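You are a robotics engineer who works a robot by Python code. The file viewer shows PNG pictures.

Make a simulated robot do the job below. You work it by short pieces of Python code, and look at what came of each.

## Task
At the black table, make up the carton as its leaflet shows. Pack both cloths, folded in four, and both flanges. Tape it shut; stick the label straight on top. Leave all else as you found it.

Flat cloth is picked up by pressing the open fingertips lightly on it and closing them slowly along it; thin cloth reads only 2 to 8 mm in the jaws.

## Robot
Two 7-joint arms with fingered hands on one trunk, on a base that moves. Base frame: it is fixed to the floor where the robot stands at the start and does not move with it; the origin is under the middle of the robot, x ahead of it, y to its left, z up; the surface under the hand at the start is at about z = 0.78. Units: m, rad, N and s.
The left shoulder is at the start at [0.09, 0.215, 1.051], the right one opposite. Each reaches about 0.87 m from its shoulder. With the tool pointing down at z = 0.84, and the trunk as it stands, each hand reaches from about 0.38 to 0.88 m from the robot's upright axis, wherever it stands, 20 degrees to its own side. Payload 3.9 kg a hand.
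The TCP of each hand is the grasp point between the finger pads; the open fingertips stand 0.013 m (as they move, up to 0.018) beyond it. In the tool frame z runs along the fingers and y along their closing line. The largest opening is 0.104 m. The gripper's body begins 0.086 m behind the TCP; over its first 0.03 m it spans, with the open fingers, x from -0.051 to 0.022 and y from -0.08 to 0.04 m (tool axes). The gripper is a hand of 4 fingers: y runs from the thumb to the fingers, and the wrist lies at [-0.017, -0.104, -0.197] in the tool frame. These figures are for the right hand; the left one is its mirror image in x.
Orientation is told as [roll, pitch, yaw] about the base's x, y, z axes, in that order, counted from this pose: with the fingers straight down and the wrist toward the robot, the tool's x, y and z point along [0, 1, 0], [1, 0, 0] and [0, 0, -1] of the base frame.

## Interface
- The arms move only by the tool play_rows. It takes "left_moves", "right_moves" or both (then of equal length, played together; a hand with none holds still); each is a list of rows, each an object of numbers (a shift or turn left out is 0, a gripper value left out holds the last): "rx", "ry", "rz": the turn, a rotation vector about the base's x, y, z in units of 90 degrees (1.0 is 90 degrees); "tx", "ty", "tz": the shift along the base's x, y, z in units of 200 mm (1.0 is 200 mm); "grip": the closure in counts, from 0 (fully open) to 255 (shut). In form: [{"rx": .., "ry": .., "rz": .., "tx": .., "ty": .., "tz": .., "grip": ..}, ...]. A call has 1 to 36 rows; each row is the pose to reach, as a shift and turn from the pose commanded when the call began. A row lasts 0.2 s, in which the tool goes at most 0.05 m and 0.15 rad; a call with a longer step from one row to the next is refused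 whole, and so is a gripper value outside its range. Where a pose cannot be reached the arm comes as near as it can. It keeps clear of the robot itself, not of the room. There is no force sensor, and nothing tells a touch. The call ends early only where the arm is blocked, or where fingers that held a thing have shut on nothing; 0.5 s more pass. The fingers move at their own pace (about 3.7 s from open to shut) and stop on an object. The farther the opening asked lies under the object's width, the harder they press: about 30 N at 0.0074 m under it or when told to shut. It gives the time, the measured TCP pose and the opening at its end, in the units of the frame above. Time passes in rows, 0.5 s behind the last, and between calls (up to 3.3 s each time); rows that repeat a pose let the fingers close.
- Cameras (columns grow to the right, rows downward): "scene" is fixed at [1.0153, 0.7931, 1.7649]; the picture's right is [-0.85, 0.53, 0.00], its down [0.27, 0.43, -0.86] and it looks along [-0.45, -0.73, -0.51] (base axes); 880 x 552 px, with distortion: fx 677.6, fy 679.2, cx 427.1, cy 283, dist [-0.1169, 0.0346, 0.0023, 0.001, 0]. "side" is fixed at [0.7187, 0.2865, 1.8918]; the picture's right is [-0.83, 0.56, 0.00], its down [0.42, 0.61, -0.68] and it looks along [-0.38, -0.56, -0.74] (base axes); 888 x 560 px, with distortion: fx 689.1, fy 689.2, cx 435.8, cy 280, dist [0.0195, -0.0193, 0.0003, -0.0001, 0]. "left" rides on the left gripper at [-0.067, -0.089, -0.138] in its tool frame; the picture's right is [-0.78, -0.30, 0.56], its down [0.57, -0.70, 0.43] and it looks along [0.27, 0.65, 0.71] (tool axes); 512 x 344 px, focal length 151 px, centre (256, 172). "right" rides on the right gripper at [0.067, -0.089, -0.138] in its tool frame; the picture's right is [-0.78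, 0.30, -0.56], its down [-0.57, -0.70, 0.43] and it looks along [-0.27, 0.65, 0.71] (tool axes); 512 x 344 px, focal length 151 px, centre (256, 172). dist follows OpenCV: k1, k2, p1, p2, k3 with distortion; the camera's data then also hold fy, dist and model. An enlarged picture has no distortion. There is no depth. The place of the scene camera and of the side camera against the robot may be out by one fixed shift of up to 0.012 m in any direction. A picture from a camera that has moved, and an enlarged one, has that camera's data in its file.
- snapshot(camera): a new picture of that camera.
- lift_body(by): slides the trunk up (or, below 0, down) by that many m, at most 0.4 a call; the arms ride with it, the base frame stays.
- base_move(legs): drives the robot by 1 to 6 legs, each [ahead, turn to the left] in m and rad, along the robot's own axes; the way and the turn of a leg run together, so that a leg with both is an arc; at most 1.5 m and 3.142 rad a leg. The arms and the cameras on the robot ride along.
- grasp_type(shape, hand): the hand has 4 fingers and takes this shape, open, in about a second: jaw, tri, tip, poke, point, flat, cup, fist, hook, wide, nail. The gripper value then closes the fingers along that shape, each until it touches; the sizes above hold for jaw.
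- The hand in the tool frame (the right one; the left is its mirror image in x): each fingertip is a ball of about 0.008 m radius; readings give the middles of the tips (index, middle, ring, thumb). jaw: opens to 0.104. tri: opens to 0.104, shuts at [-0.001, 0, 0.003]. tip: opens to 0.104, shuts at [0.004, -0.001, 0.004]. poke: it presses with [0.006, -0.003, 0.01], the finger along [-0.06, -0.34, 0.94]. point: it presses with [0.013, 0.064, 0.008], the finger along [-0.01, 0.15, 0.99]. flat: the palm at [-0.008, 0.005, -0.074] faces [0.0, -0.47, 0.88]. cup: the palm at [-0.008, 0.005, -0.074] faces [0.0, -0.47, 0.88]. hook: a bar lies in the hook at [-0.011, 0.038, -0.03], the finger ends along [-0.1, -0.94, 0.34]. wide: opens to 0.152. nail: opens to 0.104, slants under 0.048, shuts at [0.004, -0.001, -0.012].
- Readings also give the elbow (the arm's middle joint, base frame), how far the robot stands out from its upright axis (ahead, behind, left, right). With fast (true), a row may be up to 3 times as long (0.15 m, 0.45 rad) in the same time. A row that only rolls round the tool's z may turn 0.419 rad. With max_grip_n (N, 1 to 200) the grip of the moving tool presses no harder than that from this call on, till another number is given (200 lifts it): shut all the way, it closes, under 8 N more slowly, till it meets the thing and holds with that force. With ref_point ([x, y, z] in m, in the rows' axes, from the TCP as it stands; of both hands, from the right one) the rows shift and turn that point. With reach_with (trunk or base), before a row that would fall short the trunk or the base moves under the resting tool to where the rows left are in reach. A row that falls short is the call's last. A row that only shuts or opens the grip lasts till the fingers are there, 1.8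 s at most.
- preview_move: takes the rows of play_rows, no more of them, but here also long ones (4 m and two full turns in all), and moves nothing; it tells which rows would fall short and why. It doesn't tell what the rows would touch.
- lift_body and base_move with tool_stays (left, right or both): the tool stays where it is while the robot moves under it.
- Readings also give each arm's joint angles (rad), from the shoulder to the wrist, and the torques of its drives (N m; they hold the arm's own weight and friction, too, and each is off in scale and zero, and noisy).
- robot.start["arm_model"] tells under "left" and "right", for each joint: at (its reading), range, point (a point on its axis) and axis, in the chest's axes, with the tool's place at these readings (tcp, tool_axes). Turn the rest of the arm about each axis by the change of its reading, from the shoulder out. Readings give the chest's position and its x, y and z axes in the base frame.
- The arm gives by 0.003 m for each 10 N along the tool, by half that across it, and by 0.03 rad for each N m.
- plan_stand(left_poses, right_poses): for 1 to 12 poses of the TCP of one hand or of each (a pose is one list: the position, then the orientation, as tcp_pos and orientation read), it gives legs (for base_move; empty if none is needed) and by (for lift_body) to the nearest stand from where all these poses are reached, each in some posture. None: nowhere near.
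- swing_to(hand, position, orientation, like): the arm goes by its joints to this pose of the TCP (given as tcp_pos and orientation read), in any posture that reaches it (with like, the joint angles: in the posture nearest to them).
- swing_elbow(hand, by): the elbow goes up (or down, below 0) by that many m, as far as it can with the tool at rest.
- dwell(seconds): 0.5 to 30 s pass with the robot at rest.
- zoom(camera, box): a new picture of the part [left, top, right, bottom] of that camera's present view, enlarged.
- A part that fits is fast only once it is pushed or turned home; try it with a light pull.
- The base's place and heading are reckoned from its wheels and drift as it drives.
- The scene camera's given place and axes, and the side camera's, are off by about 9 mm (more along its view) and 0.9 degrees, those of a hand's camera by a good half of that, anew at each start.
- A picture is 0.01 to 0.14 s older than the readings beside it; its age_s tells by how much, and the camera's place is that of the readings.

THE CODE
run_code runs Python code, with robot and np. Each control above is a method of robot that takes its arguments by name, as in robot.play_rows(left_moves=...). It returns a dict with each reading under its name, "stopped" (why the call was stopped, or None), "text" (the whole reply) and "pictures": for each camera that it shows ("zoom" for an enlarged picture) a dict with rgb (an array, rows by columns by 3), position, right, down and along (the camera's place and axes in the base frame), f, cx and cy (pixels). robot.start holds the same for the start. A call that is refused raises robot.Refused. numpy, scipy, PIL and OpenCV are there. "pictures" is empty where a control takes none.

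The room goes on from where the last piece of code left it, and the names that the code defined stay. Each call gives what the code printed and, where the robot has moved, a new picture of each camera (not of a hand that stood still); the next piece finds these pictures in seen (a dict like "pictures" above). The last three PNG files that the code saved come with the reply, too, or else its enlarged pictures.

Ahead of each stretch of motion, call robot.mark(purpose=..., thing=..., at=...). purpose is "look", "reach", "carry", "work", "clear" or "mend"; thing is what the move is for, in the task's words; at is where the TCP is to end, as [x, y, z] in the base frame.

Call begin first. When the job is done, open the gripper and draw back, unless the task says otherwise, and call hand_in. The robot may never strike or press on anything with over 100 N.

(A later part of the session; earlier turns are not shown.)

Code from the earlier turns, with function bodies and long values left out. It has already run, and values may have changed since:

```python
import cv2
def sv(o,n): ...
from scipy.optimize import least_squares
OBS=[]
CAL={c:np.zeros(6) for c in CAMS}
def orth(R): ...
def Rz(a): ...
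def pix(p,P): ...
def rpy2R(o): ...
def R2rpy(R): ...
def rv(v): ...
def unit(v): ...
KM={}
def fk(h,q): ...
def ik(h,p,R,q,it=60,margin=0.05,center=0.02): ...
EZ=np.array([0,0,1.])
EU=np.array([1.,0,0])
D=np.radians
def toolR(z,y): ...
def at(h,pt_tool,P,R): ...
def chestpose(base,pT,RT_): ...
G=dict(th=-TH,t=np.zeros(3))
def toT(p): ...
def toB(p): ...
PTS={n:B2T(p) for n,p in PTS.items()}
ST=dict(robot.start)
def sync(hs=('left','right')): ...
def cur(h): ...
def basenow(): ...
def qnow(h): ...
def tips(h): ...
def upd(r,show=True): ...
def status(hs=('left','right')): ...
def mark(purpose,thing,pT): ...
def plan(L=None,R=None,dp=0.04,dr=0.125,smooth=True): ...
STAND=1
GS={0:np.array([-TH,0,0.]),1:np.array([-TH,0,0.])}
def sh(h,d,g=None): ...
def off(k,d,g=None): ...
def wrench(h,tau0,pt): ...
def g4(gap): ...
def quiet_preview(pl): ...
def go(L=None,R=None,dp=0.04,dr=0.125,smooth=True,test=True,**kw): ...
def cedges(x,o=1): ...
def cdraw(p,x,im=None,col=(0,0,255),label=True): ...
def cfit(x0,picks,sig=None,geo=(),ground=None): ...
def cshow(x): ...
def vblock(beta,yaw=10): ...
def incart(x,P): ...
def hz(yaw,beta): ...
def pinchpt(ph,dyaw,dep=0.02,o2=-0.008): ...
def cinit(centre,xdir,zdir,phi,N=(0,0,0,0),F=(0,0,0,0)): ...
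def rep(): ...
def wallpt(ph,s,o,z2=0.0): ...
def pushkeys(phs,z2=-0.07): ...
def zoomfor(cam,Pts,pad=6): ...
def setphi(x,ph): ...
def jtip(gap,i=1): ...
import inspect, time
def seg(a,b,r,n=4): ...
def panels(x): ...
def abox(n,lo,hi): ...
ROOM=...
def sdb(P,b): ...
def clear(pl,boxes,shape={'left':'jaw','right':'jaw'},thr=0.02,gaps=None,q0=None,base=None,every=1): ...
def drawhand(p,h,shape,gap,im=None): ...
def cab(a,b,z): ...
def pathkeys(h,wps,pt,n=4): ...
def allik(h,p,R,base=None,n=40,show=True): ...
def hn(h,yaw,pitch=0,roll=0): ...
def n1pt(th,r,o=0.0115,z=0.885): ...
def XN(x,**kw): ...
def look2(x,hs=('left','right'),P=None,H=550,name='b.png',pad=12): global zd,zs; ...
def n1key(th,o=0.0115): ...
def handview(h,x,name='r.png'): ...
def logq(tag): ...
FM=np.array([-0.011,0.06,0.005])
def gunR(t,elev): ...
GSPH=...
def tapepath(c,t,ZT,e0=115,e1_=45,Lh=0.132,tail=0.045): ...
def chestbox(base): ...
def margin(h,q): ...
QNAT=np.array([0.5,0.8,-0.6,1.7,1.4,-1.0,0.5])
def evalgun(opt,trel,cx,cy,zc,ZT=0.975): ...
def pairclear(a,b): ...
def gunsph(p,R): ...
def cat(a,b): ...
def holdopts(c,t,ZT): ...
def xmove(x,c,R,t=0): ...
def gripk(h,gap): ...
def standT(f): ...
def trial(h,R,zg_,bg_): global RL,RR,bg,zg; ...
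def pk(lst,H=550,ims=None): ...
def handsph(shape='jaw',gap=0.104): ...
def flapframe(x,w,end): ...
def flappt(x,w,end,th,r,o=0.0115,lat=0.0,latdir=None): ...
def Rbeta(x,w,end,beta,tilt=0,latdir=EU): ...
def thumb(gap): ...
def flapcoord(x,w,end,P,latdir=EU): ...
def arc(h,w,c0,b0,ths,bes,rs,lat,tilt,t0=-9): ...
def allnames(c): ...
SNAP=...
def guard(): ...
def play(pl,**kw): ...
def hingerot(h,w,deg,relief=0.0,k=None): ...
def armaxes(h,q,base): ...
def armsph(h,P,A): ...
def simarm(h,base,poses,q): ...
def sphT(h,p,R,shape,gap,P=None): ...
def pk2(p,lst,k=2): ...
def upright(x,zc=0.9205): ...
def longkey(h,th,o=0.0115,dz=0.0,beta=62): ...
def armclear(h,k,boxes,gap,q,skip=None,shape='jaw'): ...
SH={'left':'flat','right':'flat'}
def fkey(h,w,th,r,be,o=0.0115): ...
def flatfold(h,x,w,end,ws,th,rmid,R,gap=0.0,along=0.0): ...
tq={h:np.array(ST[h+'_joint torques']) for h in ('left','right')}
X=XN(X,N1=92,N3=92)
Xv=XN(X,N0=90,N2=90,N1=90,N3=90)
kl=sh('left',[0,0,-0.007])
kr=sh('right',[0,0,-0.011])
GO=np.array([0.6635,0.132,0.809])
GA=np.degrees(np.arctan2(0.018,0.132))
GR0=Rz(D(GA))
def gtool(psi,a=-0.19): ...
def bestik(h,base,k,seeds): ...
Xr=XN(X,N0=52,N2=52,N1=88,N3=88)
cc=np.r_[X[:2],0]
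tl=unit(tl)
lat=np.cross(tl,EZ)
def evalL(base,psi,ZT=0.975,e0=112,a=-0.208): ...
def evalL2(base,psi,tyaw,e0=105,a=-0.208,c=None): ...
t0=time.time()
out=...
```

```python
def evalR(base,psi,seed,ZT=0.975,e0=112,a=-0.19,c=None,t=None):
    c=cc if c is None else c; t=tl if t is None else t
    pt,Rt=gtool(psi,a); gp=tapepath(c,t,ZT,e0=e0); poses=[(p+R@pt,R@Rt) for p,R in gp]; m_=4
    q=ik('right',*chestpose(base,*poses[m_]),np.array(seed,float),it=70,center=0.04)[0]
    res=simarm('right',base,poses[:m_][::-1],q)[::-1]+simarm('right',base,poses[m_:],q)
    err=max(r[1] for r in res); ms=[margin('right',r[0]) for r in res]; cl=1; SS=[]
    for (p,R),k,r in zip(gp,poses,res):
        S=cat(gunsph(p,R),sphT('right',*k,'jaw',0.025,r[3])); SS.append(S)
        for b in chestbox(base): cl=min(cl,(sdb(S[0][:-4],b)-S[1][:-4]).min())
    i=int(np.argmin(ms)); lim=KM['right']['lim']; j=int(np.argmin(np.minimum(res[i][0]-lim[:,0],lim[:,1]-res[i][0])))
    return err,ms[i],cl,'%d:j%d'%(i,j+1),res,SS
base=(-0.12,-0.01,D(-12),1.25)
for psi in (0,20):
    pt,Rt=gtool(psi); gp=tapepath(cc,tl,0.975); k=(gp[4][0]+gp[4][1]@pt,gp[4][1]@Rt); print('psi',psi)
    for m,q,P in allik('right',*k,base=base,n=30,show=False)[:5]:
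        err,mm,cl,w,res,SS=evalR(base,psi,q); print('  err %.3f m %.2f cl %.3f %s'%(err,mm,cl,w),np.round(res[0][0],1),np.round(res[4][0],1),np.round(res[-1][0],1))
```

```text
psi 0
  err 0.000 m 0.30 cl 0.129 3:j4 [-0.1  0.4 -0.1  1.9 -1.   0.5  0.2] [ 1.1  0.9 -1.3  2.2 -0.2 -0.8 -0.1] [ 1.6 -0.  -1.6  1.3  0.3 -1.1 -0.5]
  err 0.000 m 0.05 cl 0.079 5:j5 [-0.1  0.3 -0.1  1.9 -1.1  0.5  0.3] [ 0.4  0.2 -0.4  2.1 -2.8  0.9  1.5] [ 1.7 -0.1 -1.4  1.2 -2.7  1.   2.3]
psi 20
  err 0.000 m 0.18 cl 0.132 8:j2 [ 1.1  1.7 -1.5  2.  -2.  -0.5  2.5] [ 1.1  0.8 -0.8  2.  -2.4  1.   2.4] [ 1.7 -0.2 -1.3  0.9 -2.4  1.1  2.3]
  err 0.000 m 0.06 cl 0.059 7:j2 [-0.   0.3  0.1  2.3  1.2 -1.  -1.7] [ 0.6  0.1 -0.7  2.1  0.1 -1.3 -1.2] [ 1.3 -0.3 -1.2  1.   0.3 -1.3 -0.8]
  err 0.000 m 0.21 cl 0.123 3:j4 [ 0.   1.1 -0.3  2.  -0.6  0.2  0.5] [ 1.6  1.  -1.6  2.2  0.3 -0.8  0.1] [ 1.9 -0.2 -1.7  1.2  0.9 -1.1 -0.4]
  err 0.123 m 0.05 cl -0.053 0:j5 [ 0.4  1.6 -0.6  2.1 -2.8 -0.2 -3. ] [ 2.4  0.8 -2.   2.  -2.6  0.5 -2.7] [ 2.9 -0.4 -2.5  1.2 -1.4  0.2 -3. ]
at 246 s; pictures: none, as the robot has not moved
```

```python
def gtool(psi,a=-0.19,chi=0):
    R=rv(np.array([-D(chi),0,0]))@toolR([np.sin(D(psi)),0,-np.cos(D(psi))],[0,-1,0]); return np.array([a,0.0215,0.0]),R
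print(gtool(0,chi=10)[1][:,2])
QL=np.array([1.0,0.95,-1.1,1.6,-1.8,1.0,-1.7]); QR=np.array([1.1,0.9,-1.3,2.2,-0.2,-0.8,-0.1])
def holdR(p,gam,t=None):
    t=tl if t is None else t; la=np.cross(t,EZ); d=Rz(-D(gam))@la
    return toolR(d*np.cos(D(p))-EZ*np.sin(D(p)),d*np.sin(D(p))+EZ*np.cos(D(p)))
for base in ((-0.12,-0.01,D(-12),1.25),(-0.12,-0.01,D(-12),1.17),(-0.12,-0.02,D(-5),1.25),(-0.1,0.0,D(-20),1.25)):
  for psi in (0,20):
    err,mm,cl,w,res,SS=evalR(base,psi,QR); s='%s psi %d err %.3f m %.2f %s |'%(np.round(base,2),psi,err,mm,w)
    k=(cc+tl*0.09+EZ*0.985,holdR(90,0)); r=bestik('left',base,k,[QL]); LS=sphT('left',*k,'jaw',0.09,r[3])
    s+=' H1 m%.2f d%.3f |'%(margin('left',r[0]),min(pairclear(LS,x)[0] for x in SS[:5]))
    for p,gam,al in ((35,0,0.03),(50,0,0.03),(50,20,0.0),(50,0,0.08),(65,0,-0.05)):
        k=at('left',FM,cc+tl*al-lat*0.065+EZ*0.985,holdR(p,gam)); r=bestik('left',base,k,[QL,[0.2,0.8,-0.5,2.0,-2.4,0.6,-1.5]]); LS=sphT('left',*k,'jaw',0.104,r[3])
        d=min((pairclear(LS,x) for x in SS[3:]),key=lambda x:x[0]); cb=min((sdb(LS[0][:-4],b)-LS[1][:-4]).min() for b in chestbox(base))
        s+=' [%d,%d,%.2f m%.2f d%.3f c%.2f]'%(p,gam,al,margin('left',r[0]),d[0],cb)
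    print(s)
for psi,chi in ((20,0),(20,8),(10,8),(25,8)):
    pt,Rt=gtool(psi,chi=chi); k=(GO+GR0@pt,GR0@Rt)
    for base in ((-0.12,-0.01,D(20),1.25),(-0.12,-0.01,D(30),1.25),(-0.12,-0.01,D(20),1.17),(-0.09,-0.01,D(20),1.25)):
        r=bestik('right',base,k,[QNAT,[1.5,0.6,-1.2,1.0,1.6,-1.2,2.4],[0.5,-0.1,-0.6,1.1,-0.4,-1.8,2.6]]); C_,rr,N=sphT('right',*k,'jaw',0.04,r[3]); N=np.array(N)
        m=min((sdb(C_,b)-rr)[N=='arm'].min() for b in panels(Xr)+ROOM); m2=min((sdb(C_,b)-rr)[N!='arm'].min() for b in panels(Xr))
        print(psi,chi,np.round(base,2),'err %.3f m %.2f arm %.3f hand %.3f'%(r[1],margin('right',r[0]),m,m2),np.round(r[0],1),r[3][3])
```

```text
[ 0.     -0.1736 -0.9848]
[-0.12 -0.01 -0.21  1.25] psi 0 err 0.000 m 0.30 3:j4 | H1 m0.60 d-0.005 | [35,0,0.03 m0.09 d-0.022 c0.06] [50,0,0.03 m0.22 d-0.009 c0.05] [50,20,0.00 m0.06 d0.002 c0.05] [50,0,0.08 m0.09 d-0.007 c0.05] [65,0,-0.05 m0.40 d-0.024 c0.08]
[-0.12 -0.01 -0.21  1.25] psi 20 err 0.000 m 0.17 3:j4 | H1 m0.60 d0.010 | [35,0,0.03 m0.09 d-0.048 c0.06] [50,0,0.03 m0.22 d-0.042 c0.05] [50,20,0.00 m0.06 d-0.029 c0.05] [50,0,0.08 m0.09 d-0.036 c0.05] [65,0,-0.05 m0.40 d-0.056 c0.08]
[-0.12 -0.01 -0.21  1.17] psi 0 err 0.000 m 0.20 3:j4 | H1 m0.57 d-0.005 | [35,0,0.03 m0.20 d0.008 c0.05] [50,0,0.03 m0.17 d0.010 c0.05] [50,20,0.00 m0.07 d0.028 c0.05] [50,0,0.08 m0.09 d0.021 c0.05] [65,0,-0.05 m0.28 d-0.040 c0.08]
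[-0.12 -0.01 -0.21  1.17] psi 20 err 0.000 m 0.13 3:j4 | H1 m0.57 d0.010 | [35,0,0.03 m0.20 d-0.026 c0.05] [50,0,0.03 m0.17 d-0.025 c0.05] [50,20,0.00 m0.07 d-0.002 c0.05] [50,0,0.08 m0.09 d-0.012 c0.05] [65,0,-0.05 m0.28 d-0.051 c0.08]
[-0.12 -0.02 -0.09  1.25] psi 0 err 0.000 m 0.22 3:j4 | H1 m0.68 d-0.005 | [35,0,0.03 m0.12 d-0.006 c0.07] [50,0,0.03 m0.25 d0.005 c0.06] [50,20,0.00 m0.05 d-0.007 c0.08] [50,0,0.08 m0.13 d-0.008 c0.06] [65,0,-0.05 m0.41 d-0.022 c0.08]
[-0.12 -0.02 -0.09  1.25] psi 20 err 0.000 m 0.10 3:j4 | H1 m0.68 d0.010 | [35,0,0.03 m0.12 d-0.017 c0.07] [50,0,0.03 m0.25 d-0.008 c0.06] [50,20,0.00 m0.05 d0.028 c0.08] [50,0,0.08 m0.13 d-0.010 c0.06] [65,0,-0.05 m0.41 d-0.041 c0.08]
[-0.1   0.   -0.35  1.25] psi 0 err 0.000 m 0.23 8:j2 | H1 m0.42 d-0.005 | [35,0,0.03 m0.06 d-0.043 c0.04] [50,0,0.03 m0.20 d-0.042 c0.03] [50,20,0.00 m0.06 d-0.025 c0.02] [50,0,0.08 m0.07 d-0.038 c0.02] [65,0,-0.05 m0.33 d-0.048 c0.06]
[-0.1   0.   -0.35  1.25] psi 20 err 0.000 m 0.10 8:j2 | H1 m0.42 d0.008 | [35,0,0.03 m0.06 d-0.087 c0.04] [50,0,0.03 m0.20 d-0.072 c0.03] [50,20,0.00 m0.06 d-0.064 c0.02] [50,0,0.08 m0.07 d-0.071 c0.02] [65,0,-0.05 m0.33 d-0.056 c0.06]
20 0 [-0.12 -0.01  0.35  1.25] err 0.000 m 0.23 arm 0.054 hand -0.002 [ 0.7 -0.2 -0.6  0.8 -0.3 -1.8  2.6] [ 0.1687 -0.0529  1.0366]
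20 0 [-0.12 -0.01  0.52  1.25] err 0.000 m 0.17 arm 0.051 hand -0.002 [ 0.5 -0.1 -0.4  1.1 -0.5 -1.8  2.5] [ 0.1615 -0.05    1.0045]
20 0 [-0.12 -0.01  0.35  1.17] err 0.000 m 0.07 arm 0.048 hand -0.002 [ 0.6 -0.2 -0.5  1.  -0.5 -1.9  2.4] [ 0.1597 -0.047   0.9551]
20 0 [-0.09 -0.01  0.35  1.25] err 0.000 m 0.19 arm 0.053 hand -0.002 [ 0.5 -0.2 -0.6  0.9 -0.5 -1.8  2.6] [ 0.171  -0.0562  1.0199]
20 8 [-0.12 -0.01  0.35  1.25] err 0.000 m 0.18 arm 0.032 hand 0.003 [ 0.8 -0.2 -0.7  0.6 -0.3 -1.8  2.7] [ 0.1722 -0.0244  1.0594]
20 8 [-0.12 -0.01  0.52  1.25] err 0.000 m 0.13 arm 0.028 hand 0.003 [ 0.6 -0.1 -0.5  0.9 -0.5 -1.9  2.6] [ 0.1709 -0.0325  1.0172]
20 8 [-0.12 -0.01  0.35  1.17] err 0.000 m 0.07 arm 0.025 hand 0.003 [ 0.7 -0.3 -0.4  0.9 -0.6 -1.9  2.4] [ 0.1592 -0.0268  0.9692]
20 8 [-0.09 -0.01  0.35  1.25] err 0.000 m 0.15 arm 0.031 hand 0.003 [ 0.6 -0.2 -0.6  0.7 -0.5 -1.9  2.6] [ 0.1802 -0.0355  1.0376]
10 8 [-0.12 -0.01  0.35  1.25] err 0.000 m 0.21 arm 0.050 hand 0.007 [ 1.  -0.2 -0.9  0.4  0.2 -1.8  2.6] [ 0.1964 -0.0064  1.0962]
10 8 [-0.12 -0.01  0.52  1.25] err 0.000 m 0.08 arm 0.045 hand 0.007 [ 0.7 -0.1 -0.4  0.8 -0.4 -1.9  2.5] [ 0.1887 -0.0149  1.0368]
10 8 [-0.12 -0.01  0.35  1.17] err 0.000 m 0.06 arm 0.041 hand 0.007 [ 0.8 -0.3 -0.2  0.7 -0.7 -2.   2.3] [ 0.169  -0.0012  0.9988]
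10 8 [-0.09 -0.01  0.35  1.25] err 0.000 m 0.13 arm 0.047 hand 0.007 [ 0.8 -0.3 -0.6  0.6 -0.3 -1.9  2.6] [ 0.1979 -0.0163  1.0635]
25 8 [-0.12 -0.01  0.35  1.25] err 0.000 m 0.18 arm 0.027 hand 0.002 [ 0.8 -0.1 -0.9  0.7 -0.1 -1.8  2.8] [ 0.186  -0.0484  1.0511]
25 8 [-0.12 -0.01  0.52  1.25] err 0.000 m 0.16 arm 0.019 hand 0.002 [ 0.5 -0.1 -0.5  0.9 -0.6 -1.8  2.6] [ 0.1622 -0.0397  1.0096]
25 8 [-0.12 -0.01  0.35  1.17] err 0.000 m 0.07 arm 0.016 hand 0.002 [ 0.7 -0.2 -0.5  0.9 -0.6 -1.9  2.5] [ 0.1577 -0.0402  0.9585]
25 8 [-0.09 -0.01  0.35  1.25] err 0.000 m 0.17 arm 0.022 hand 0.002 [ 0.6 -0.2 -0.7  0.8 -0.5 -1.8  2.7] [ 0.1721 -0.0432  1.0283]
at 246 s; pictures: none, as the robot has not moved
```

```python
t0=time.time(); out=[]
for bx,by,hd in ((-0.12,-0.01,-8),(-0.18,-0.01,-8),(-0.18,0.07,-8),(-0.22,0.03,-8),(-0.18,0.0,5),(-0.16,-0.08,10),(-0.2,0.1,-15)):
  for zc in (1.12,1.22):
   for psi in (0,12):
    base=(bx,by,D(hd),zc); err,mm,cl,w,res,SS=evalR(base,psi,QR)
    if err>0.002: continue
    bb=[]
    for p,gam,al in ((30,0,0.03),(30,25,0.03),(45,0,0.05),(45,25,0.03),(30,45,0.05),(15,20,0.03)):
        k=at('left',FM,cc+tl*al-lat*0.065+EZ*0.985,holdR(p,gam))
        for nm,sd in (('cur',[0.2,0.8,-0.5,2.0,-2.4,0.6,-1.5]),('nat',[0.0,0.8,-0.5,2.0,1.2,0.5,0.0])):
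            r=bestik('left',base,k,[sd]); 
            if r[1]>0.002: continue
            LS=sphT('left',*k,'jaw',0.104,r[3]); ds=[pairclear(LS,x) for x in SS[3:]]; i=int(np.argmin([d[0] for d in ds])); cb=min((sdb(LS[0][:-4],b)-LS[1][:-4]).min() for b in chestbox(base))
            bb.append((round(float(min(ds[i][0],margin('left',r[0])/4,cb)),3),p,gam,al,nm,round(float(margin('left',r[0])),2),round(float(ds[i][0]),3),ds[i][1],ds[i][2],i+3,round(float(cb),2)))
    b=max(bb); out.append((round(min(b[0],float(mm)/4),3),bx,by,hd,zc,psi,round(float(mm),2),w,b[1:]))
for o in sorted(out,reverse=True)[:14]: print(o)
print(time.time()-t0)
```

```text
(0.03, -0.18, 0.0, 5, 1.12, 0, 0.21, '4:j4', (45, 0, 0.05, 'cur', 0.25, 0.03, 'f1', 'gun', 5, 0.1))
(0.025, -0.12, -0.01, -8, 1.22, 12, 0.13, '3:j4', (15, 20, 0.03, 'nat', 0.43, 0.025, 'f2', 'gun', 5, 0.05))
(0.025, -0.12, -0.01, -8, 1.22, 0, 0.21, '3:j4', (15, 20, 0.03, 'nat', 0.43, 0.025, 'f2', 'gun', 5, 0.05))
(0.025, -0.12, -0.01, -8, 1.12, 0, 0.12, '3:j4', (45, 0, 0.05, 'cur', 0.12, 0.025, 'arm', 'arm', 5, 0.05))
(0.025, -0.16, -0.08, 10, 1.22, 0, 0.13, '3:j4', (15, 20, 0.03, 'nat', 0.65, 0.025, 'f2', 'gun', 5, 0.09))
(0.025, -0.18, 0.07, -8, 1.22, 12, 0.36, '4:j4', (15, 20, 0.03, 'nat', 0.65, 0.025, 'f2', 'gun', 5, 0.05))
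(0.025, -0.18, 0.07, -8, 1.22, 0, 0.4, '4:j4', (15, 20, 0.03, 'nat', 0.65, 0.025, 'f2', 'gun', 5, 0.05))
(0.025, -0.18, 0.0, 5, 1.22, 12, 0.22, '4:j4', (15, 20, 0.03, 'nat', 0.72, 0.025, 'f2', 'gun', 5, 0.06))
(0.025, -0.18, 0.0, 5, 1.22, 0, 0.26, '4:j4', (15, 20, 0.03, 'nat', 0.72, 0.025, 'f2', 'gun', 5, 0.06))
(0.025, -0.18, -0.01, -8, 1.22, 12, 0.32, '8:j2', (15, 20, 0.03, 'nat', 0.56, 0.025, 'f2', 'gun', 5, 0.08))
(0.025, -0.18, -0.01, -8, 1.22, 0, 0.41, '3:j4', (15, 20, 0.03, 'nat', 0.56, 0.025, 'f2', 'gun', 5, 0.08))
(0.025, -0.2, 0.1, -15, 1.22, 12, 0.52, '8:j2', (15, 20, 0.03, 'nat', 0.63, 0.025, 'f2', 'gun', 5, 0.06))
(0.025, -0.2, 0.1, -15, 1.22, 0, 0.58, '4:j4', (15, 20, 0.03, 'nat', 0.63, 0.025, 'f2', 'gun', 5, 0.06))
(0.025, -0.22, 0.03, -8, 1.22, 12, 0.41, '8:j2', (15, 20, 0.03, 'nat', 0.71, 0.025, 'f2', 'gun', 5, 0.08))
4.672787666320801
at 246 s; pictures: none, as the robot has not moved
```

```python
def recal(prior=(0.02,0.01,0.01)):
    """fit only the base's drift from the hand-camera observations of the present stand"""
    obs=[o for o in OBS if o['stand']==STAND and o['c'] in('left','right')]; g0=np.r_[G['th'],G['t'][:2]]; b=np.r_[ST['robot x, y, heading'][:2],0]
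    def f(g):
        r=[]; Rg=Rz(g[0])
        for o in obs:
            Ro=orth(o['R']); c=o['c']; pos=Rg@(o['pos']+Ro@CAL[c][:3])+[g[1],g[2],0]; R=Rg@Ro@rv(CAL[c][3:]); q=R.T@(PTS[o['n']]-pos)
            r+=list((q[:2]/q[2]-o['xy'])*q[2]/0.0015)
        d=(Rg@b+[g[1],g[2],0])-(Rz(g0[0])@b+[g0[1],g0[2],0])
        return np.r_[r,(g[0]-g0[0])/prior[0],d[:2]/prior[1]]
    s=least_squares(f,g0,loss='soft_l1',f_scale=2); g=s.x; pc=toB(np.array([0.5,-0.05,0.8])); 
    print('before',np.round(f(g0)[:-3]*1.5,1)); print('after ',np.round(f(g)[:-3]*1.5,1))
    GS[STAND]=g; G['th']=g[0]; G['t']=np.array([g[1],g[2],0]); print('turn %.2f deg, shift at the carton'%np.degrees(g[0]-g0[0]),toT(pc)-[0.5,-0.05,0.8])
def qsweep(h,qa,qb,base,n=16,shape='jaw',gap=0.1):
    out=[]; s=-1 if h=='right' else 1; o=np.array([base[0],base[1],base[3]]); Rb=Rz(base[2])
    for f in np.linspace(0,1,n):
        q=qa+(qb-qa)*f; p,R,P,A=fk(h,q); P=np.vstack([P,P[5]+A[5]*s*0.0615,P[3]+A[3]*0.02,P[3]-A[3]*0.02])@Rb.T+o
        out.append((Rb@p+o,Rb@R,sphT(h,Rb@p+o,Rb@R,shape,gap,P)))
    return out
up1={'left':sh('left',lat*0.02+EZ*0.045),'right':sh('right',-lat*0.02+EZ*0.045)}
kl=[up1['left'],sh('left',np.array([-0.05,0.10,0.11])),sh('left',np.array([-0.12,0.22,0.12]))]
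kr=[up1['right'],sh('right',np.array([0.0,-0.01,0.11])),sh('right',np.array([0.0,-0.02,0.12]))]
pl=plan(L=kl,R=kr); clear(pl,ROOM,shape=SH); qa=simarm('left',basenow(),[x[:2] for x in pl['left']],qnow('left'))[-1][0]
kpark=(np.array([0.30,0.27,1.12]),toolR(-EZ,Rz(D(-15))@EU))
for m,q,P in allik('left',*kpark,n=20): pass
qb=bestik('left',basenow(),kpark,[[0.8,0.8,-0.6,1.8,1.4,-1.3,0.6]])[0]; print(np.round(qa,2),np.round(qb,2))
RSn=sphT('right',*kr[-1],'flat',0.1,simarm('right',basenow(),[kr[-1]],qnow('right'))[0][3])
for p,R,S in qsweep('left',qa,qb,basenow(),shape='flat',n=10): print(p,'low %.3f'%(S[0][:,2]-S[1]).min(),'room %.3f'%min((sdb(S[0],b)-S[1]).min() for b in ROOM+panels(Xr)),'right %.3f'%pairclear(S,RSn)[0])
```

```text
left rows 10 ikerr 0.0000 qend [ 0.91  1.73 -0.69  1.76 -0.6   1.27 -1.14] elbow [0.045  0.4646 1.2266] wrist [0.3432 0.2696 1.2853]
right rows 10 ikerr 0.0000 qend [ 1.3   1.1  -0.7   1.81  2.18 -1.29  2.4 ] elbow [ 0.1179 -0.4577  1.1888] wrist [ 0.3776 -0.2134  1.2792]
  m 0.10 [-0.8   1.57  1.27  2.42  1.69 -1.27  0.55] elbow [-0.08  0.49  1.2 ]
  m 0.09 [-0.08  1.4   0.7   2.07 -1.59  1.58 -2.91] elbow [-0.02  0.48  1.12]
  m 0.05 [ 2.28 -0.35  1.85  2.16 -1.43 -1.68 -1.47] elbow [ 0.13 -0.02  1.29]
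[ 0.91  1.73 -0.69  1.76 -0.6   1.27 -1.14] [-0.2   1.4   0.79  2.44  1.57 -1.54  0.57]
[0.3761 0.126  1.2019] low 1.090 room 0.127 right 0.233
[0.3977 0.0919 1.2839] low 1.123 room 0.154 right 0.173
[0.4205 0.0975 1.3552] low 1.118 room 0.228 right 0.169
[0.4462 0.1318 1.3967] low 1.112 room 0.285 right 0.203
[0.4698 0.1777 1.399 ] low 1.107 room 0.313 right 0.256
[0.482  0.2191 1.3648] low 1.099 room 0.313 right 0.295
[0.4737 0.247  1.3055] low 1.088 room 0.305 right 0.311
[0.4396 0.2605 1.2363] low 1.077 room 0.274 right 0.312
[0.3799 0.2655 1.1711] low 1.068 room 0.236 right 0.306
[0.3001 0.27   1.12  ] low 1.062 room 0.203 right 0.306
at 246 s; pictures: none, as the robot has not moved
```

```python
kl=[up1['left'],sh('left',np.array([-0.03,0.08,0.10])),sh('left',np.array([-0.06,0.18,0.10]))]
kpark=(np.array([0.42,0.30,1.10]),toolR(-EZ,Rz(D(-10))@EU))
qb=bestik('left',basenow(),kpark,[[0.9,0.8,-0.6,1.8,1.4,-1.4,0.5]])[0]; print(np.round(qb,2))
mark('clear','carton: long flaps',kl[-1][0])
go(L=kl,R=kr,dp=0.04)
sw=qsweep('left',qnow('left'),qb,basenow(),shape='flat',n=10); RSn=sphT('right',*cur('right'),'flat',0.1,simarm('right',basenow(),[cur('right')],qnow('right'))[0][3])
c1=min(min((sdb(S[0],b)-S[1]).min() for b in ROOM+panels(Xr)) for p,R,S in sw); c2=min(pairclear(S,RSn)[0] for p,R,S in sw); print(c1,c2)
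def swing(h,k,like):
    guard(); r=upd(robot.swing_to(hand=h,position=[float(v) for v in toB(k[0])],orientation=[float(v) for v in R2rpy(Rz(-G['th'])@k[1])],like=[float(v) for v in like])); sync([h]); return r
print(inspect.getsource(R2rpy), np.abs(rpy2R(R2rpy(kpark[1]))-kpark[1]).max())
if c1>0.08 and c2>0.08:
    mark('clear','left arm: aside, in the posture for holding the carton',kpark[0]); r=swing('left',kpark,qb)
status(); look2(Xr,hs=())
```

```text
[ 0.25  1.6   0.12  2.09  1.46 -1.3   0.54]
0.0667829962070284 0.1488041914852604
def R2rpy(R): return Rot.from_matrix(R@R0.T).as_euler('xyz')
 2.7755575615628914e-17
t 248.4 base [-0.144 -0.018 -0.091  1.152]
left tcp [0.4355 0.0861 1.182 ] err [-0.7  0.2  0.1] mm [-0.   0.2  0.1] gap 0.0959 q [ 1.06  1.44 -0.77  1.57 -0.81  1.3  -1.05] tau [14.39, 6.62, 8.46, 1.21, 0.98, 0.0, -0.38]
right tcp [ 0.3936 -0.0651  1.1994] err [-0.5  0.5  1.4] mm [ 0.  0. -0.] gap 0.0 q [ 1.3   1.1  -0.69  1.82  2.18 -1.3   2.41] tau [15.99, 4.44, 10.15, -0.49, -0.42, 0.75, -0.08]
at 248 s; pictures: scene, right, left, side, b.png
```

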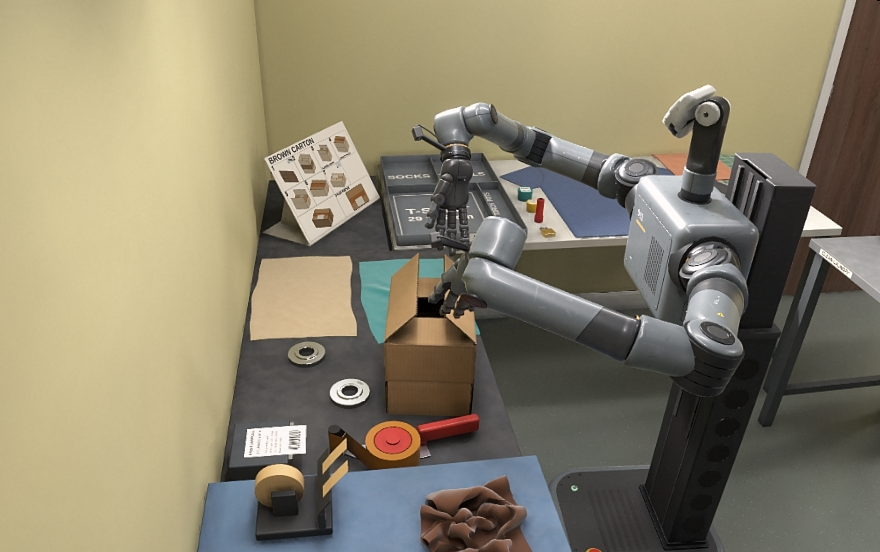

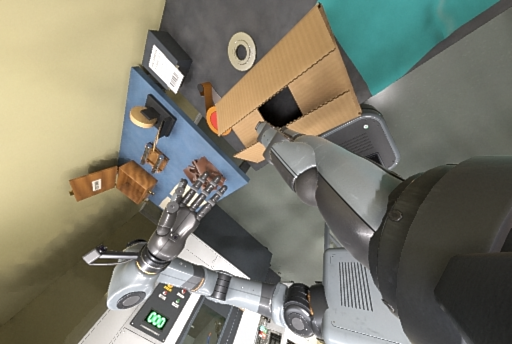

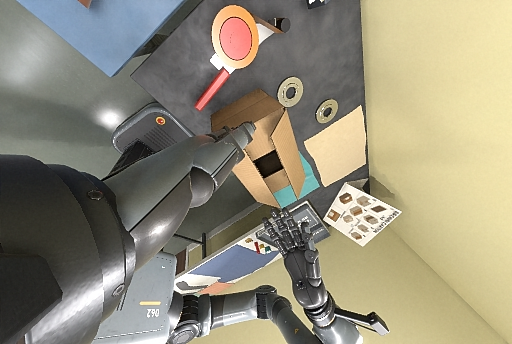

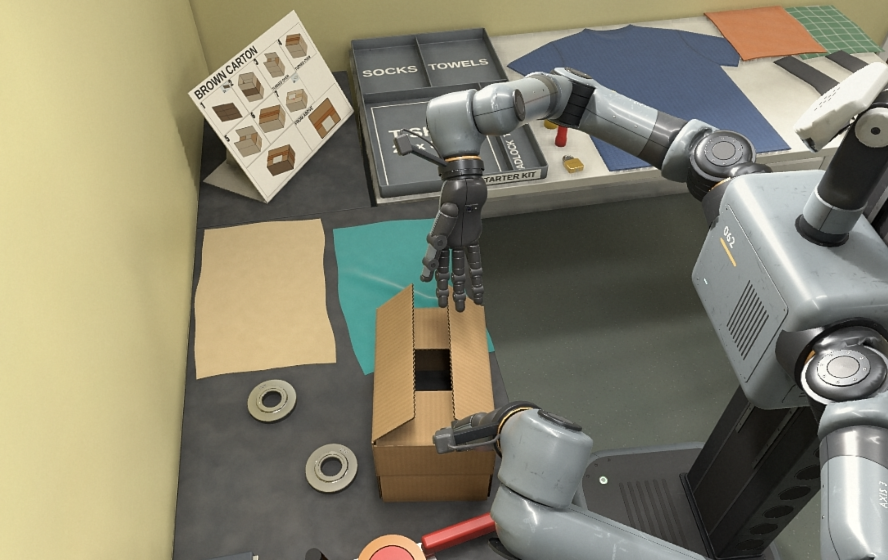

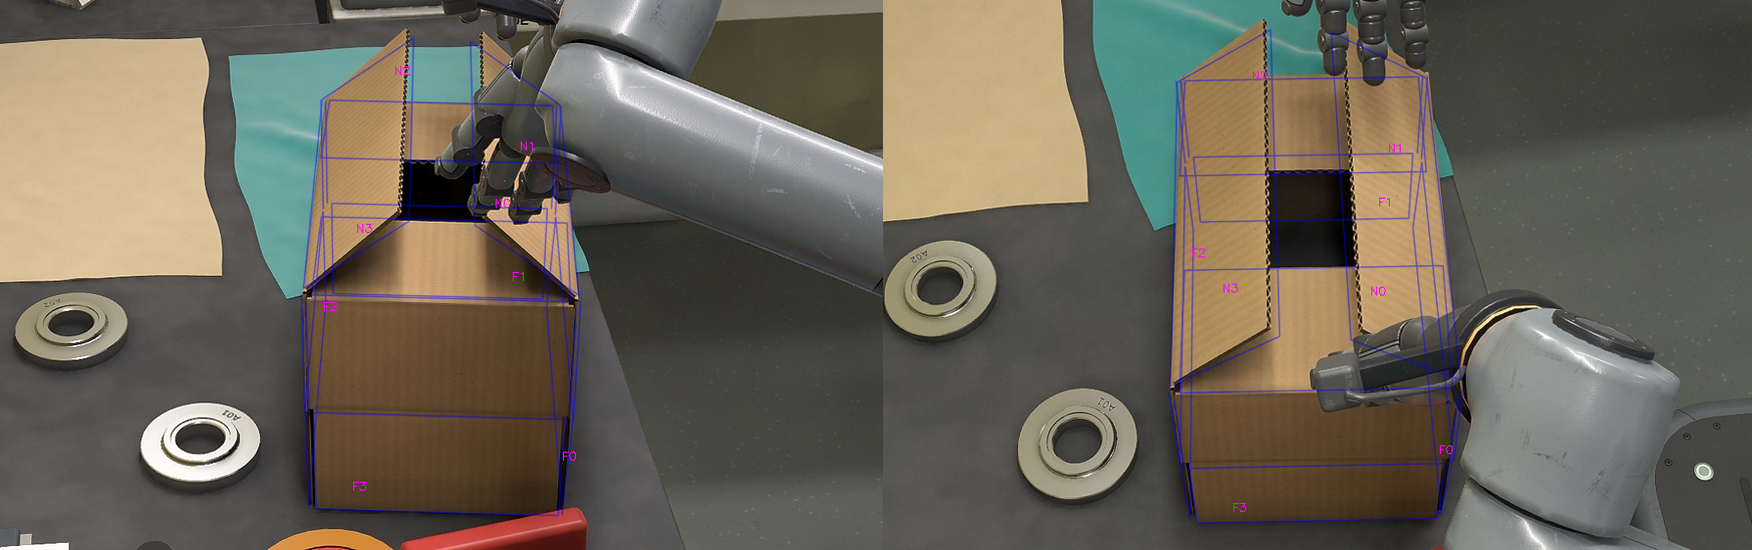

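```python
HB=np.array([[u,v,z] for u in (0.355,0.51) for v in (0.095,0.15) for z in (0.79,0.83)])
gl=zoomfor('left',HB,pad=2); gs=zoomfor('scene',HB,pad=2); gd=zoomfor('side',HB,pad=2)
def boxedges(lo,hi,o=None,R=None):
    c=np.array([[a,b,c_] for a in (lo[0],hi[0]) for b in (lo[1],hi[1]) for c_ in (lo[2],hi[2])]); 
    if R is not None: c=c@R.T+o
    return [(c[i],c[j]) for i in range(8) for j in range(i) if bin(i^j).count('1')==1]
def lines(p,E,im=None,col=(0,255,255)):
    im=np.ascontiguousarray(np.asarray(p['rgb']).astype('uint8')) if im is None else im; ov=im.copy()
    for a,b in E:
        u,v=pix(p,a+(b-a)*np.linspace(0,1,6)[:,None])
        if (np.abs(u)<5000).all() and (u>-999).all() and (np.abs(v)<5000).all(): cv2.polylines(ov,[np.int32(np.round(np.c_[u,v]*8))],False,col,1,cv2.LINE_AA,3)
    return cv2.addWeighted(im,0.4,ov,0.6,0)
E=boxedges([-0.298,0.009,-0.016],[-0.165,0.034,0.016],GO,GR0)
sv(lines(gl,E),'g1.png'); sv(lines(gs,E),'g2.png'); sv(lines(gd,E),'g3.png'); print(gl['rgb'].shape)
```

```text
(344, 512, 3)
at 248 s; pictures: g1.png, g2.png, g3.png
```

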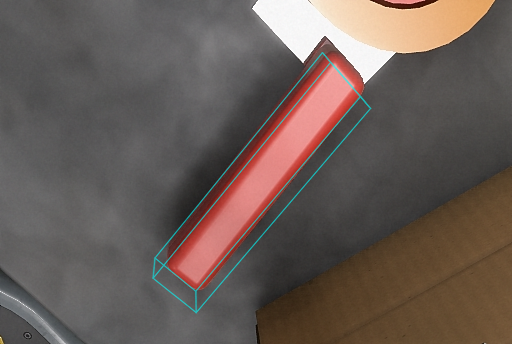

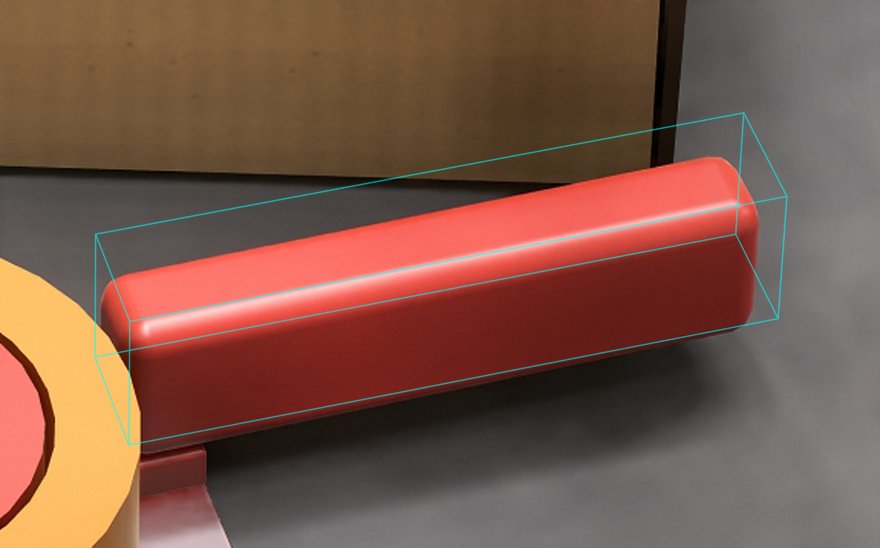

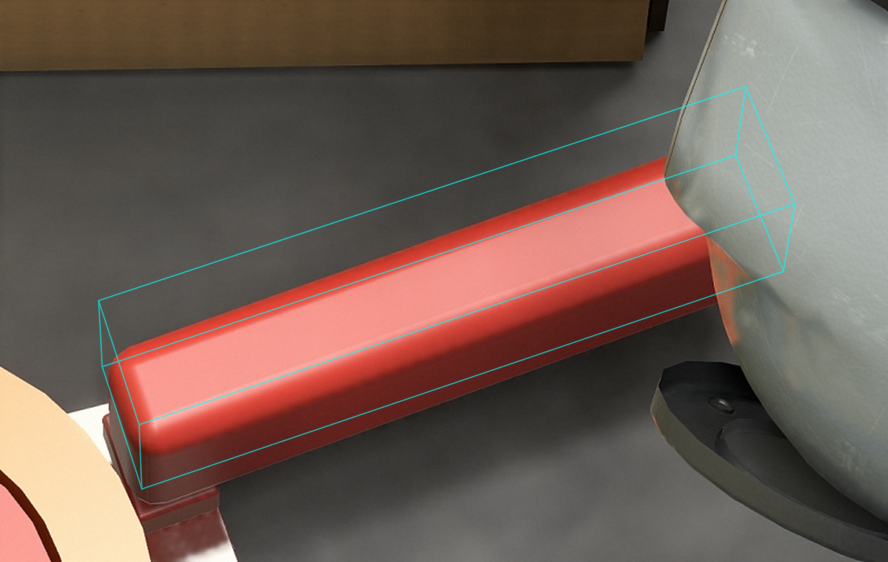

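```python
def gtool(psi,a=-0.19,chi=0):
    R=rv(np.array([-D(chi),0,0]))@toolR([np.sin(D(psi)),0,-np.cos(D(psi))],[0,-1,0]); return np.array([a,0.026,0.0]),R
GSPH[:6,1]=0.026; SNAP['GSPH']=GSPH.copy()
mark('reach','tape gun: trunk up for the reach and the stroke',cur('right')[0]+EZ*0.1)
upd(robot.lift_body(by=0.1)); sync()
kpark=(np.array([0.43,0.28,1.18]),toolR(-EZ,Rz(D(-10))@EU))
qb=bestik('left',basenow(),kpark,[[0.9,0.8,-0.6,1.8,1.4,-1.4,0.5]])[0]; print(np.round(qb,2))
sw=qsweep('left',qnow('left'),qb,basenow(),shape='flat',n=10); RSn=sphT('right',*cur('right'),'flat',0.1,simarm('right',basenow(),[cur('right')],qnow('right'))[0][3])
c1=min(min((sdb(S[0],b)-S[1]).min() for b in ROOM+panels(Xr)) for p,R,S in sw); c2=min(pairclear(S,RSn)[0] for p,R,S in sw); print(c1,c2)
if c1>0.08 and c2>0.08:
    mark('clear','left arm: aside, in the posture for holding the carton',kpark[0]); r=swing('left',kpark,qb)
status()
Xr=XN(X,N0=46,N2=46,N1=88,N3=88); b0=basenow()
def arcbase(b,legs):
    x,y,th,z=b
    for d,a in legs:
        c=d*np.sinc(a/2/np.pi); x+=c*np.cos(th+a/2); y+=c*np.sin(th+a/2); th+=a
    return (x,y,th,z)
for psi,chi in ((15,4),(20,4),(10,4)):
    pt,Rt=gtool(psi,chi=chi); k=(GO+GR0@pt,GR0@Rt)
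    for leg in ((0.03,0.35),(0.03,0.45),(0.06,0.35),(0.06,0.25)):
        base=arcbase(b0,[leg]); r=bestik('right',base,k,[[1.5,0.6,-1.2,1.0,1.6,-1.2,2.4],[0.5,-0.1,-0.6,1.1,-0.4,-1.8,2.6]]); C_,rr,N=sphT('right',*k,'jaw',0.04,r[3]); N=np.array(N)
        m=min((sdb(C_,b)-rr)[N=='arm'].min() for b in panels(Xr)+ROOM); m2=min((sdb(C_,b)-rr)[N!='arm'].min() for b in panels(Xr))
        print(psi,chi,leg,'err %.3f m %.2f arm %.3f hand %.3f'%(r[1],margin('right',r[0]),m,m2),np.round(r[0],1),r[3][3])
```

```text
[ 0.35  1.57 -0.03  2.12  1.39 -1.28  0.6 ]
0.15003999121460265 0.1430034820691617
t 254.1 base [-0.144 -0.018 -0.091  1.251]
left tcp [0.4304 0.2806 1.1795] err [0. 0. 0.] mm [0. 0. 0.] gap 0.0959 q [ 0.34  1.57 -0.01  2.12  1.39 -1.28  0.59] tau [10.26, 10.09, 8.4, 2.27, -1.46, 1.16, -0.14]
right tcp [ 0.3939 -0.0647  1.2997] err [-0.1 -0.   0.5] mm [ 0. -0.  0.] gap 0.0 q [ 1.3   1.1  -0.7   1.82  2.18 -1.3   2.41] tau [16.52, 4.39, 10.22, -0.59, -0.37, 0.7, -0.12]
15 4 (0.03, 0.35) err 0.000 m 0.16 arm 0.056 hand 0.006 [ 1.  -0.2 -1.2  0.4  0.4 -1.7  2.8] [ 0.1914 -0.0247  1.1037]
15 4 (0.03, 0.45) err 0.000 m 0.17 arm 0.050 hand 0.006 [ 0.8 -0.2 -0.6  0.6 -0.3 -1.8  2.6] [ 0.179  -0.0254  1.0612]
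15 4 (0.06, 0.35) err 0.000 m 0.14 arm 0.055 hand 0.006 [ 0.9 -0.1 -1.2  0.8  0.3 -1.9  2.8] [ 0.2289 -0.0579  1.0771]
15 4 (0.06, 0.25) err 0.000 m 0.06 arm 0.060 hand 0.006 [ 1.1 -0.3 -1.5  0.4  0.8 -1.7  2.8] [ 0.2043 -0.03    1.1164]
20 4 (0.03, 0.35) err 0.000 m 0.13 arm 0.046 hand 0.005 [ 0.9 -0.3 -0.9  0.5  0.  -1.7  2.8] [ 0.1777 -0.0318  1.0832]
20 4 (0.03, 0.45) err 0.000 m 0.18 arm 0.042 hand 0.005 [ 0.7 -0.2 -0.6  0.7 -0.4 -1.8  2.6] [ 0.1703 -0.0347  1.0482]
20 4 (0.06, 0.35) err 0.000 m 0.15 arm 0.049 hand 0.005 [ 0.8 -0.2 -1.1  0.8  0.1 -1.9  2.8] [ 0.2111 -0.061   1.0593]
20 4 (0.06, 0.25) err 0.000 m 0.07 arm 0.050 hand 0.005 [ 1.  -0.3 -1.2  0.5  0.3 -1.7  2.8] [ 0.1949 -0.0418  1.093 ]
10 4 (0.03, 0.35) err 0.001 m 0.14 arm 0.066 hand 0.008 [ 1.3 -0.3 -1.9  0.4  1.3 -1.6  2.8] [ 0.1986 -0.0065  1.1363]
10 4 (0.03, 0.45) err 0.000 m 0.16 arm 0.058 hand 0.008 [ 0.9 -0.2 -0.5  0.5 -0.2 -1.8  2.6] [ 0.188  -0.0138  1.0784]
10 4 (0.06, 0.35) err 0.000 m 0.16 arm 0.054 hand 0.008 [ 1.  -0.1 -1.2  0.7  0.5 -1.8  2.8] [ 0.2364 -0.0477  1.0934]
10 4 (0.06, 0.25) err 0.003 m 0.05 arm 0.069 hand 0.008 [ 1.3 -0.4 -2.   0.4  1.4 -1.6  2.8] [ 0.2123 -0.0191  1.1424]
at 254 s; pictures: scene, right, left, side
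```

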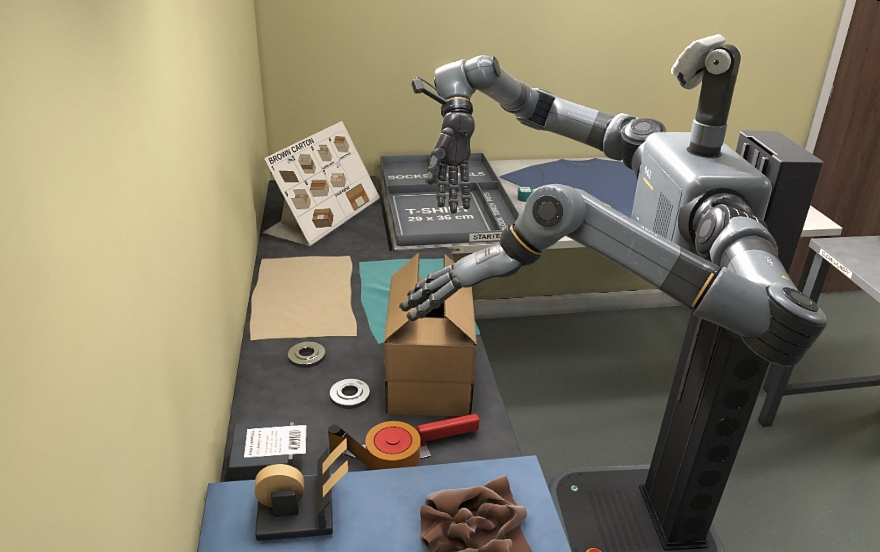

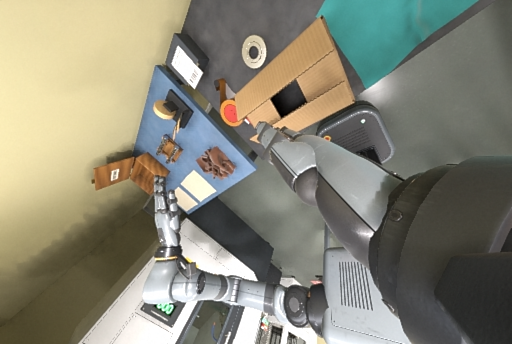

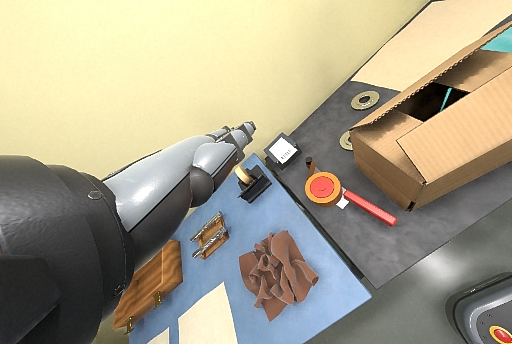

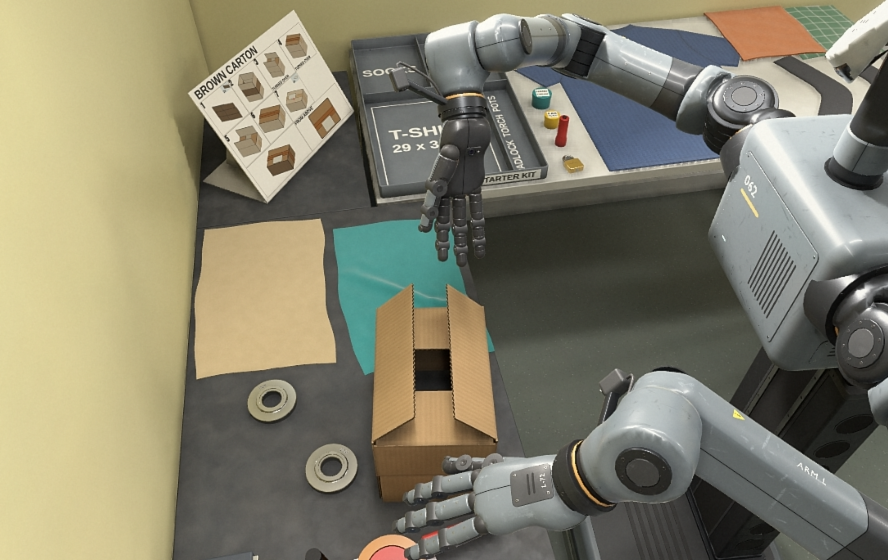

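```python
def pose6(k): return [float(v) for v in np.r_[toB(k[0]),R2rpy(Rz(-G['th'])@k[1])]]
for psi,chi in ((15,4),(20,0),(10,0),(0,0)):
    pt,Rt=gtool(psi,chi=chi); k=(GO+GR0@pt,GR0@Rt)
    r=robot.plan_stand(right_poses=[pose6(k),pose6(off(k,EZ*0.1)),pose6(off(k,[0,0.02,0.22]))]); print(psi,chi,r['text'][:300])
```

```text
15 4 legs: [[0.0, 1.326], [0.3092, 0.0], [0.0, -1.326]]
by: 0.0
20 0 legs: [[0.0, 1.107], [0.1677, 0.0], [0.0, -1.107]]
by: -0.1
10 0 legs: [[0.0, 0.785], [0.2121, 0.0], [0.0, -0.785]]
by: -0.1
0 0 legs: [[0.0, 0.983], [0.2704, 0.0], [0.0, -0.983]]
by: 0.0
at 254 s; pictures: scene, side
```

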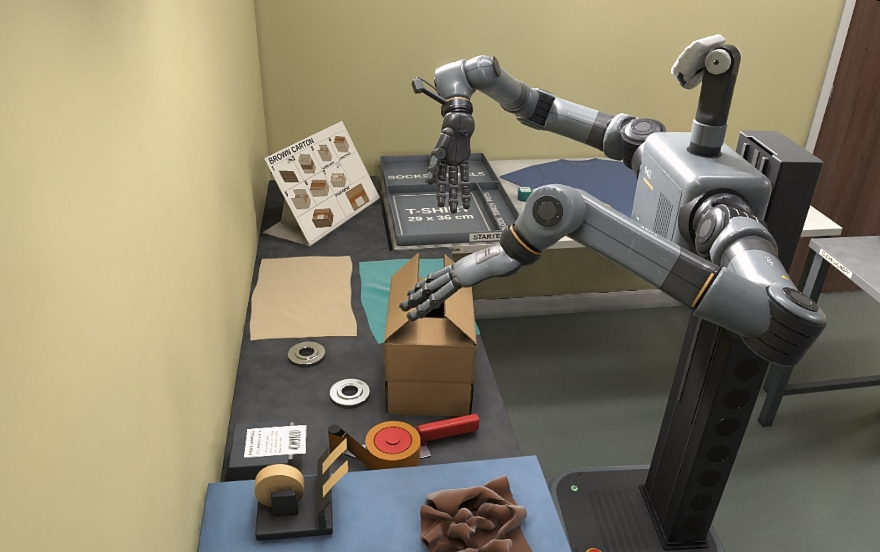

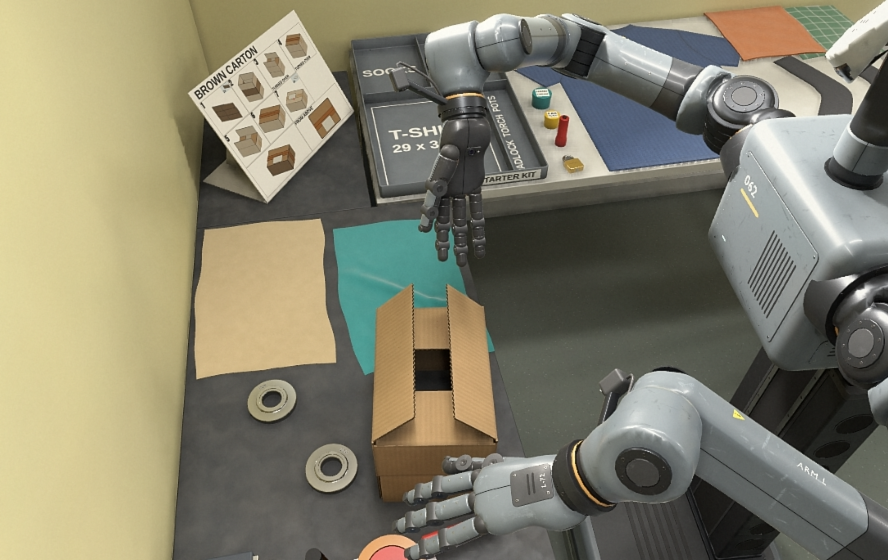

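```python
def rebase(k,bfrom,bto):
    """the pose that stands to base bto as k stands to base bfrom"""
    R=Rz(bto[2]-bfrom[2]); return (np.array([bto[0],bto[1],bto[3]])+R@(k[0]-np.array([bfrom[0],bfrom[1],bfrom[3]])),R@k[1])+tuple(k[2:])
def pickkeys(psi,chi,gap=0.042):
    pt,Rt=gtool(psi,chi=chi); k=(GO+GR0@pt+np.array([0,0.003,0]),GR0@Rt,g4(gap))
    return [off(k,[-0.02,0.025,0.25]),off(k,[0,0.012,0.10]),off(k,[0,0.0,0.04]),k]
b0=basenow()
for psi,chi in ((15,4),(20,0)):
  for leg,dz in (((0.03,0.45),0),((0.06,0.45),0),((0.06,0.55),0),((0.09,0.4),0),((0.06,0.45),-0.06)):
    base=arcbase(b0,[leg]); base=base[:3]+(base[3]+dz,); ks=[rebase(k,base,b0) for k in pickkeys(psi,chi)]
    pl=plan(R=ks); t=quiet_preview(pl).split('\n')[0]; r=simarm('right',b0,[x[:2] for x in pl['right']],qnow('right'))
    print(psi,chi,leg,dz,len(pl['right']),t[:150],np.round(r[-1][0],1),'%.2f'%min(margin('right',x[0]) for x in r))
```

```text
15 4 (0.03, 0.45) 0 21 right hand would fall short: row 15, 16, 17, 18, 19, 20, 21 (row 15: the arm would meet the robot's body; short by 0.012 m and 0.0 rad; another postur [ 1.5 -0.2 -2.5  0.7  2.1 -1.4  3. ] 0.05
15 4 (0.06, 0.45) 0 21 right hand would fall short: row 14, 15, 16, 17, 18, 19, 20, 21 (row 14: the arm would meet the robot's body; short by 0.014 m and 0.087 rad; another  [ 1.6 -0.2 -2.5  0.7  2.1 -1.4  3. ] 0.05
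15 4 (0.06, 0.55) 0 21 right hand would fall short: row 14, 15, 16, 17, 18, 19, 20, 21 (row 14: the arm would meet the robot's body; short by 0.008 m and 0.052 rad; another  [ 1.6 -0.1 -2.5  0.9  2.1 -1.4  3. ] 0.05
15 4 (0.09, 0.4) 0 21 right hand would fall short: row 13, 14, 15, 16, 17, 18, 19, 20, 21 (row 13: the arm would meet the robot's body; short by 0.008 m and 0.052 rad; anot [ 1.6 -0.3 -2.5  0.7  2.1 -1.4  3. ] 0.05
15 4 (0.06, 0.45) -0.06 21 right hand would fall short: row 15, 16, 17, 18, 19, 20, 21 (row 15: the arm would meet the robot's body; short by 0.024 m and 0.0 rad; another postur [ 1.9 -0.1 -2.5  1.1  2.3 -1.3  3. ] 0.05
20 0 (0.03, 0.45) 0 21 right hand would fall short: row 13, 14, 15, 16, 17, 18, 19, 20, 21 (row 13: the arm would meet the robot's body; short by 0.005 m and 0.035 rad; anot [ 1.4 -0.2 -2.5  0.5  2.  -1.4  3. ] 0.05
20 0 (0.06, 0.45) 0 21 right hand would fall short: row 13, 14, 15, 16, 17, 18, 19, 20, 21 (row 13: the arm would meet the robot's body; short by 0.012 m and 0.07 rad; anoth [ 1.2 -0.4 -2.5  0.2  1.9 -1.5  2.9] 0.05
20 0 (0.06, 0.55) 0 21 right hand would fall short: row 13, 14, 15, 16, 17, 18, 19, 20, 21 (row 13: the arm would meet the robot's body; short by 0.004 m and 0.017 rad; anot [ 1.5 -0.1 -2.5  0.7  2.1 -1.4  3. ] 0.05
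20 0 (0.09, 0.4) 0 21 right hand would fall short: row 13, 14, 15, 16, 17, 18, 19, 20, 21 (row 13: the arm would meet the robot's body; short by 0.018 m and 0.122 rad; anot [ 1.4 -0.4 -2.5  0.5  2.  -1.5  3. ] 0.05
20 0 (0.06, 0.45) -0.06 21 right hand would fall short: row 14, 15, 16, 17, 18, 19, 20, 21 (row 14: the arm would meet the robot's body; short by 0.01 m and 0.087 rad; another p [ 1.9 -0.1 -2.5  1.1  2.3 -1.2  3. ] 0.05
at 254 s; pictures: scene, side
```

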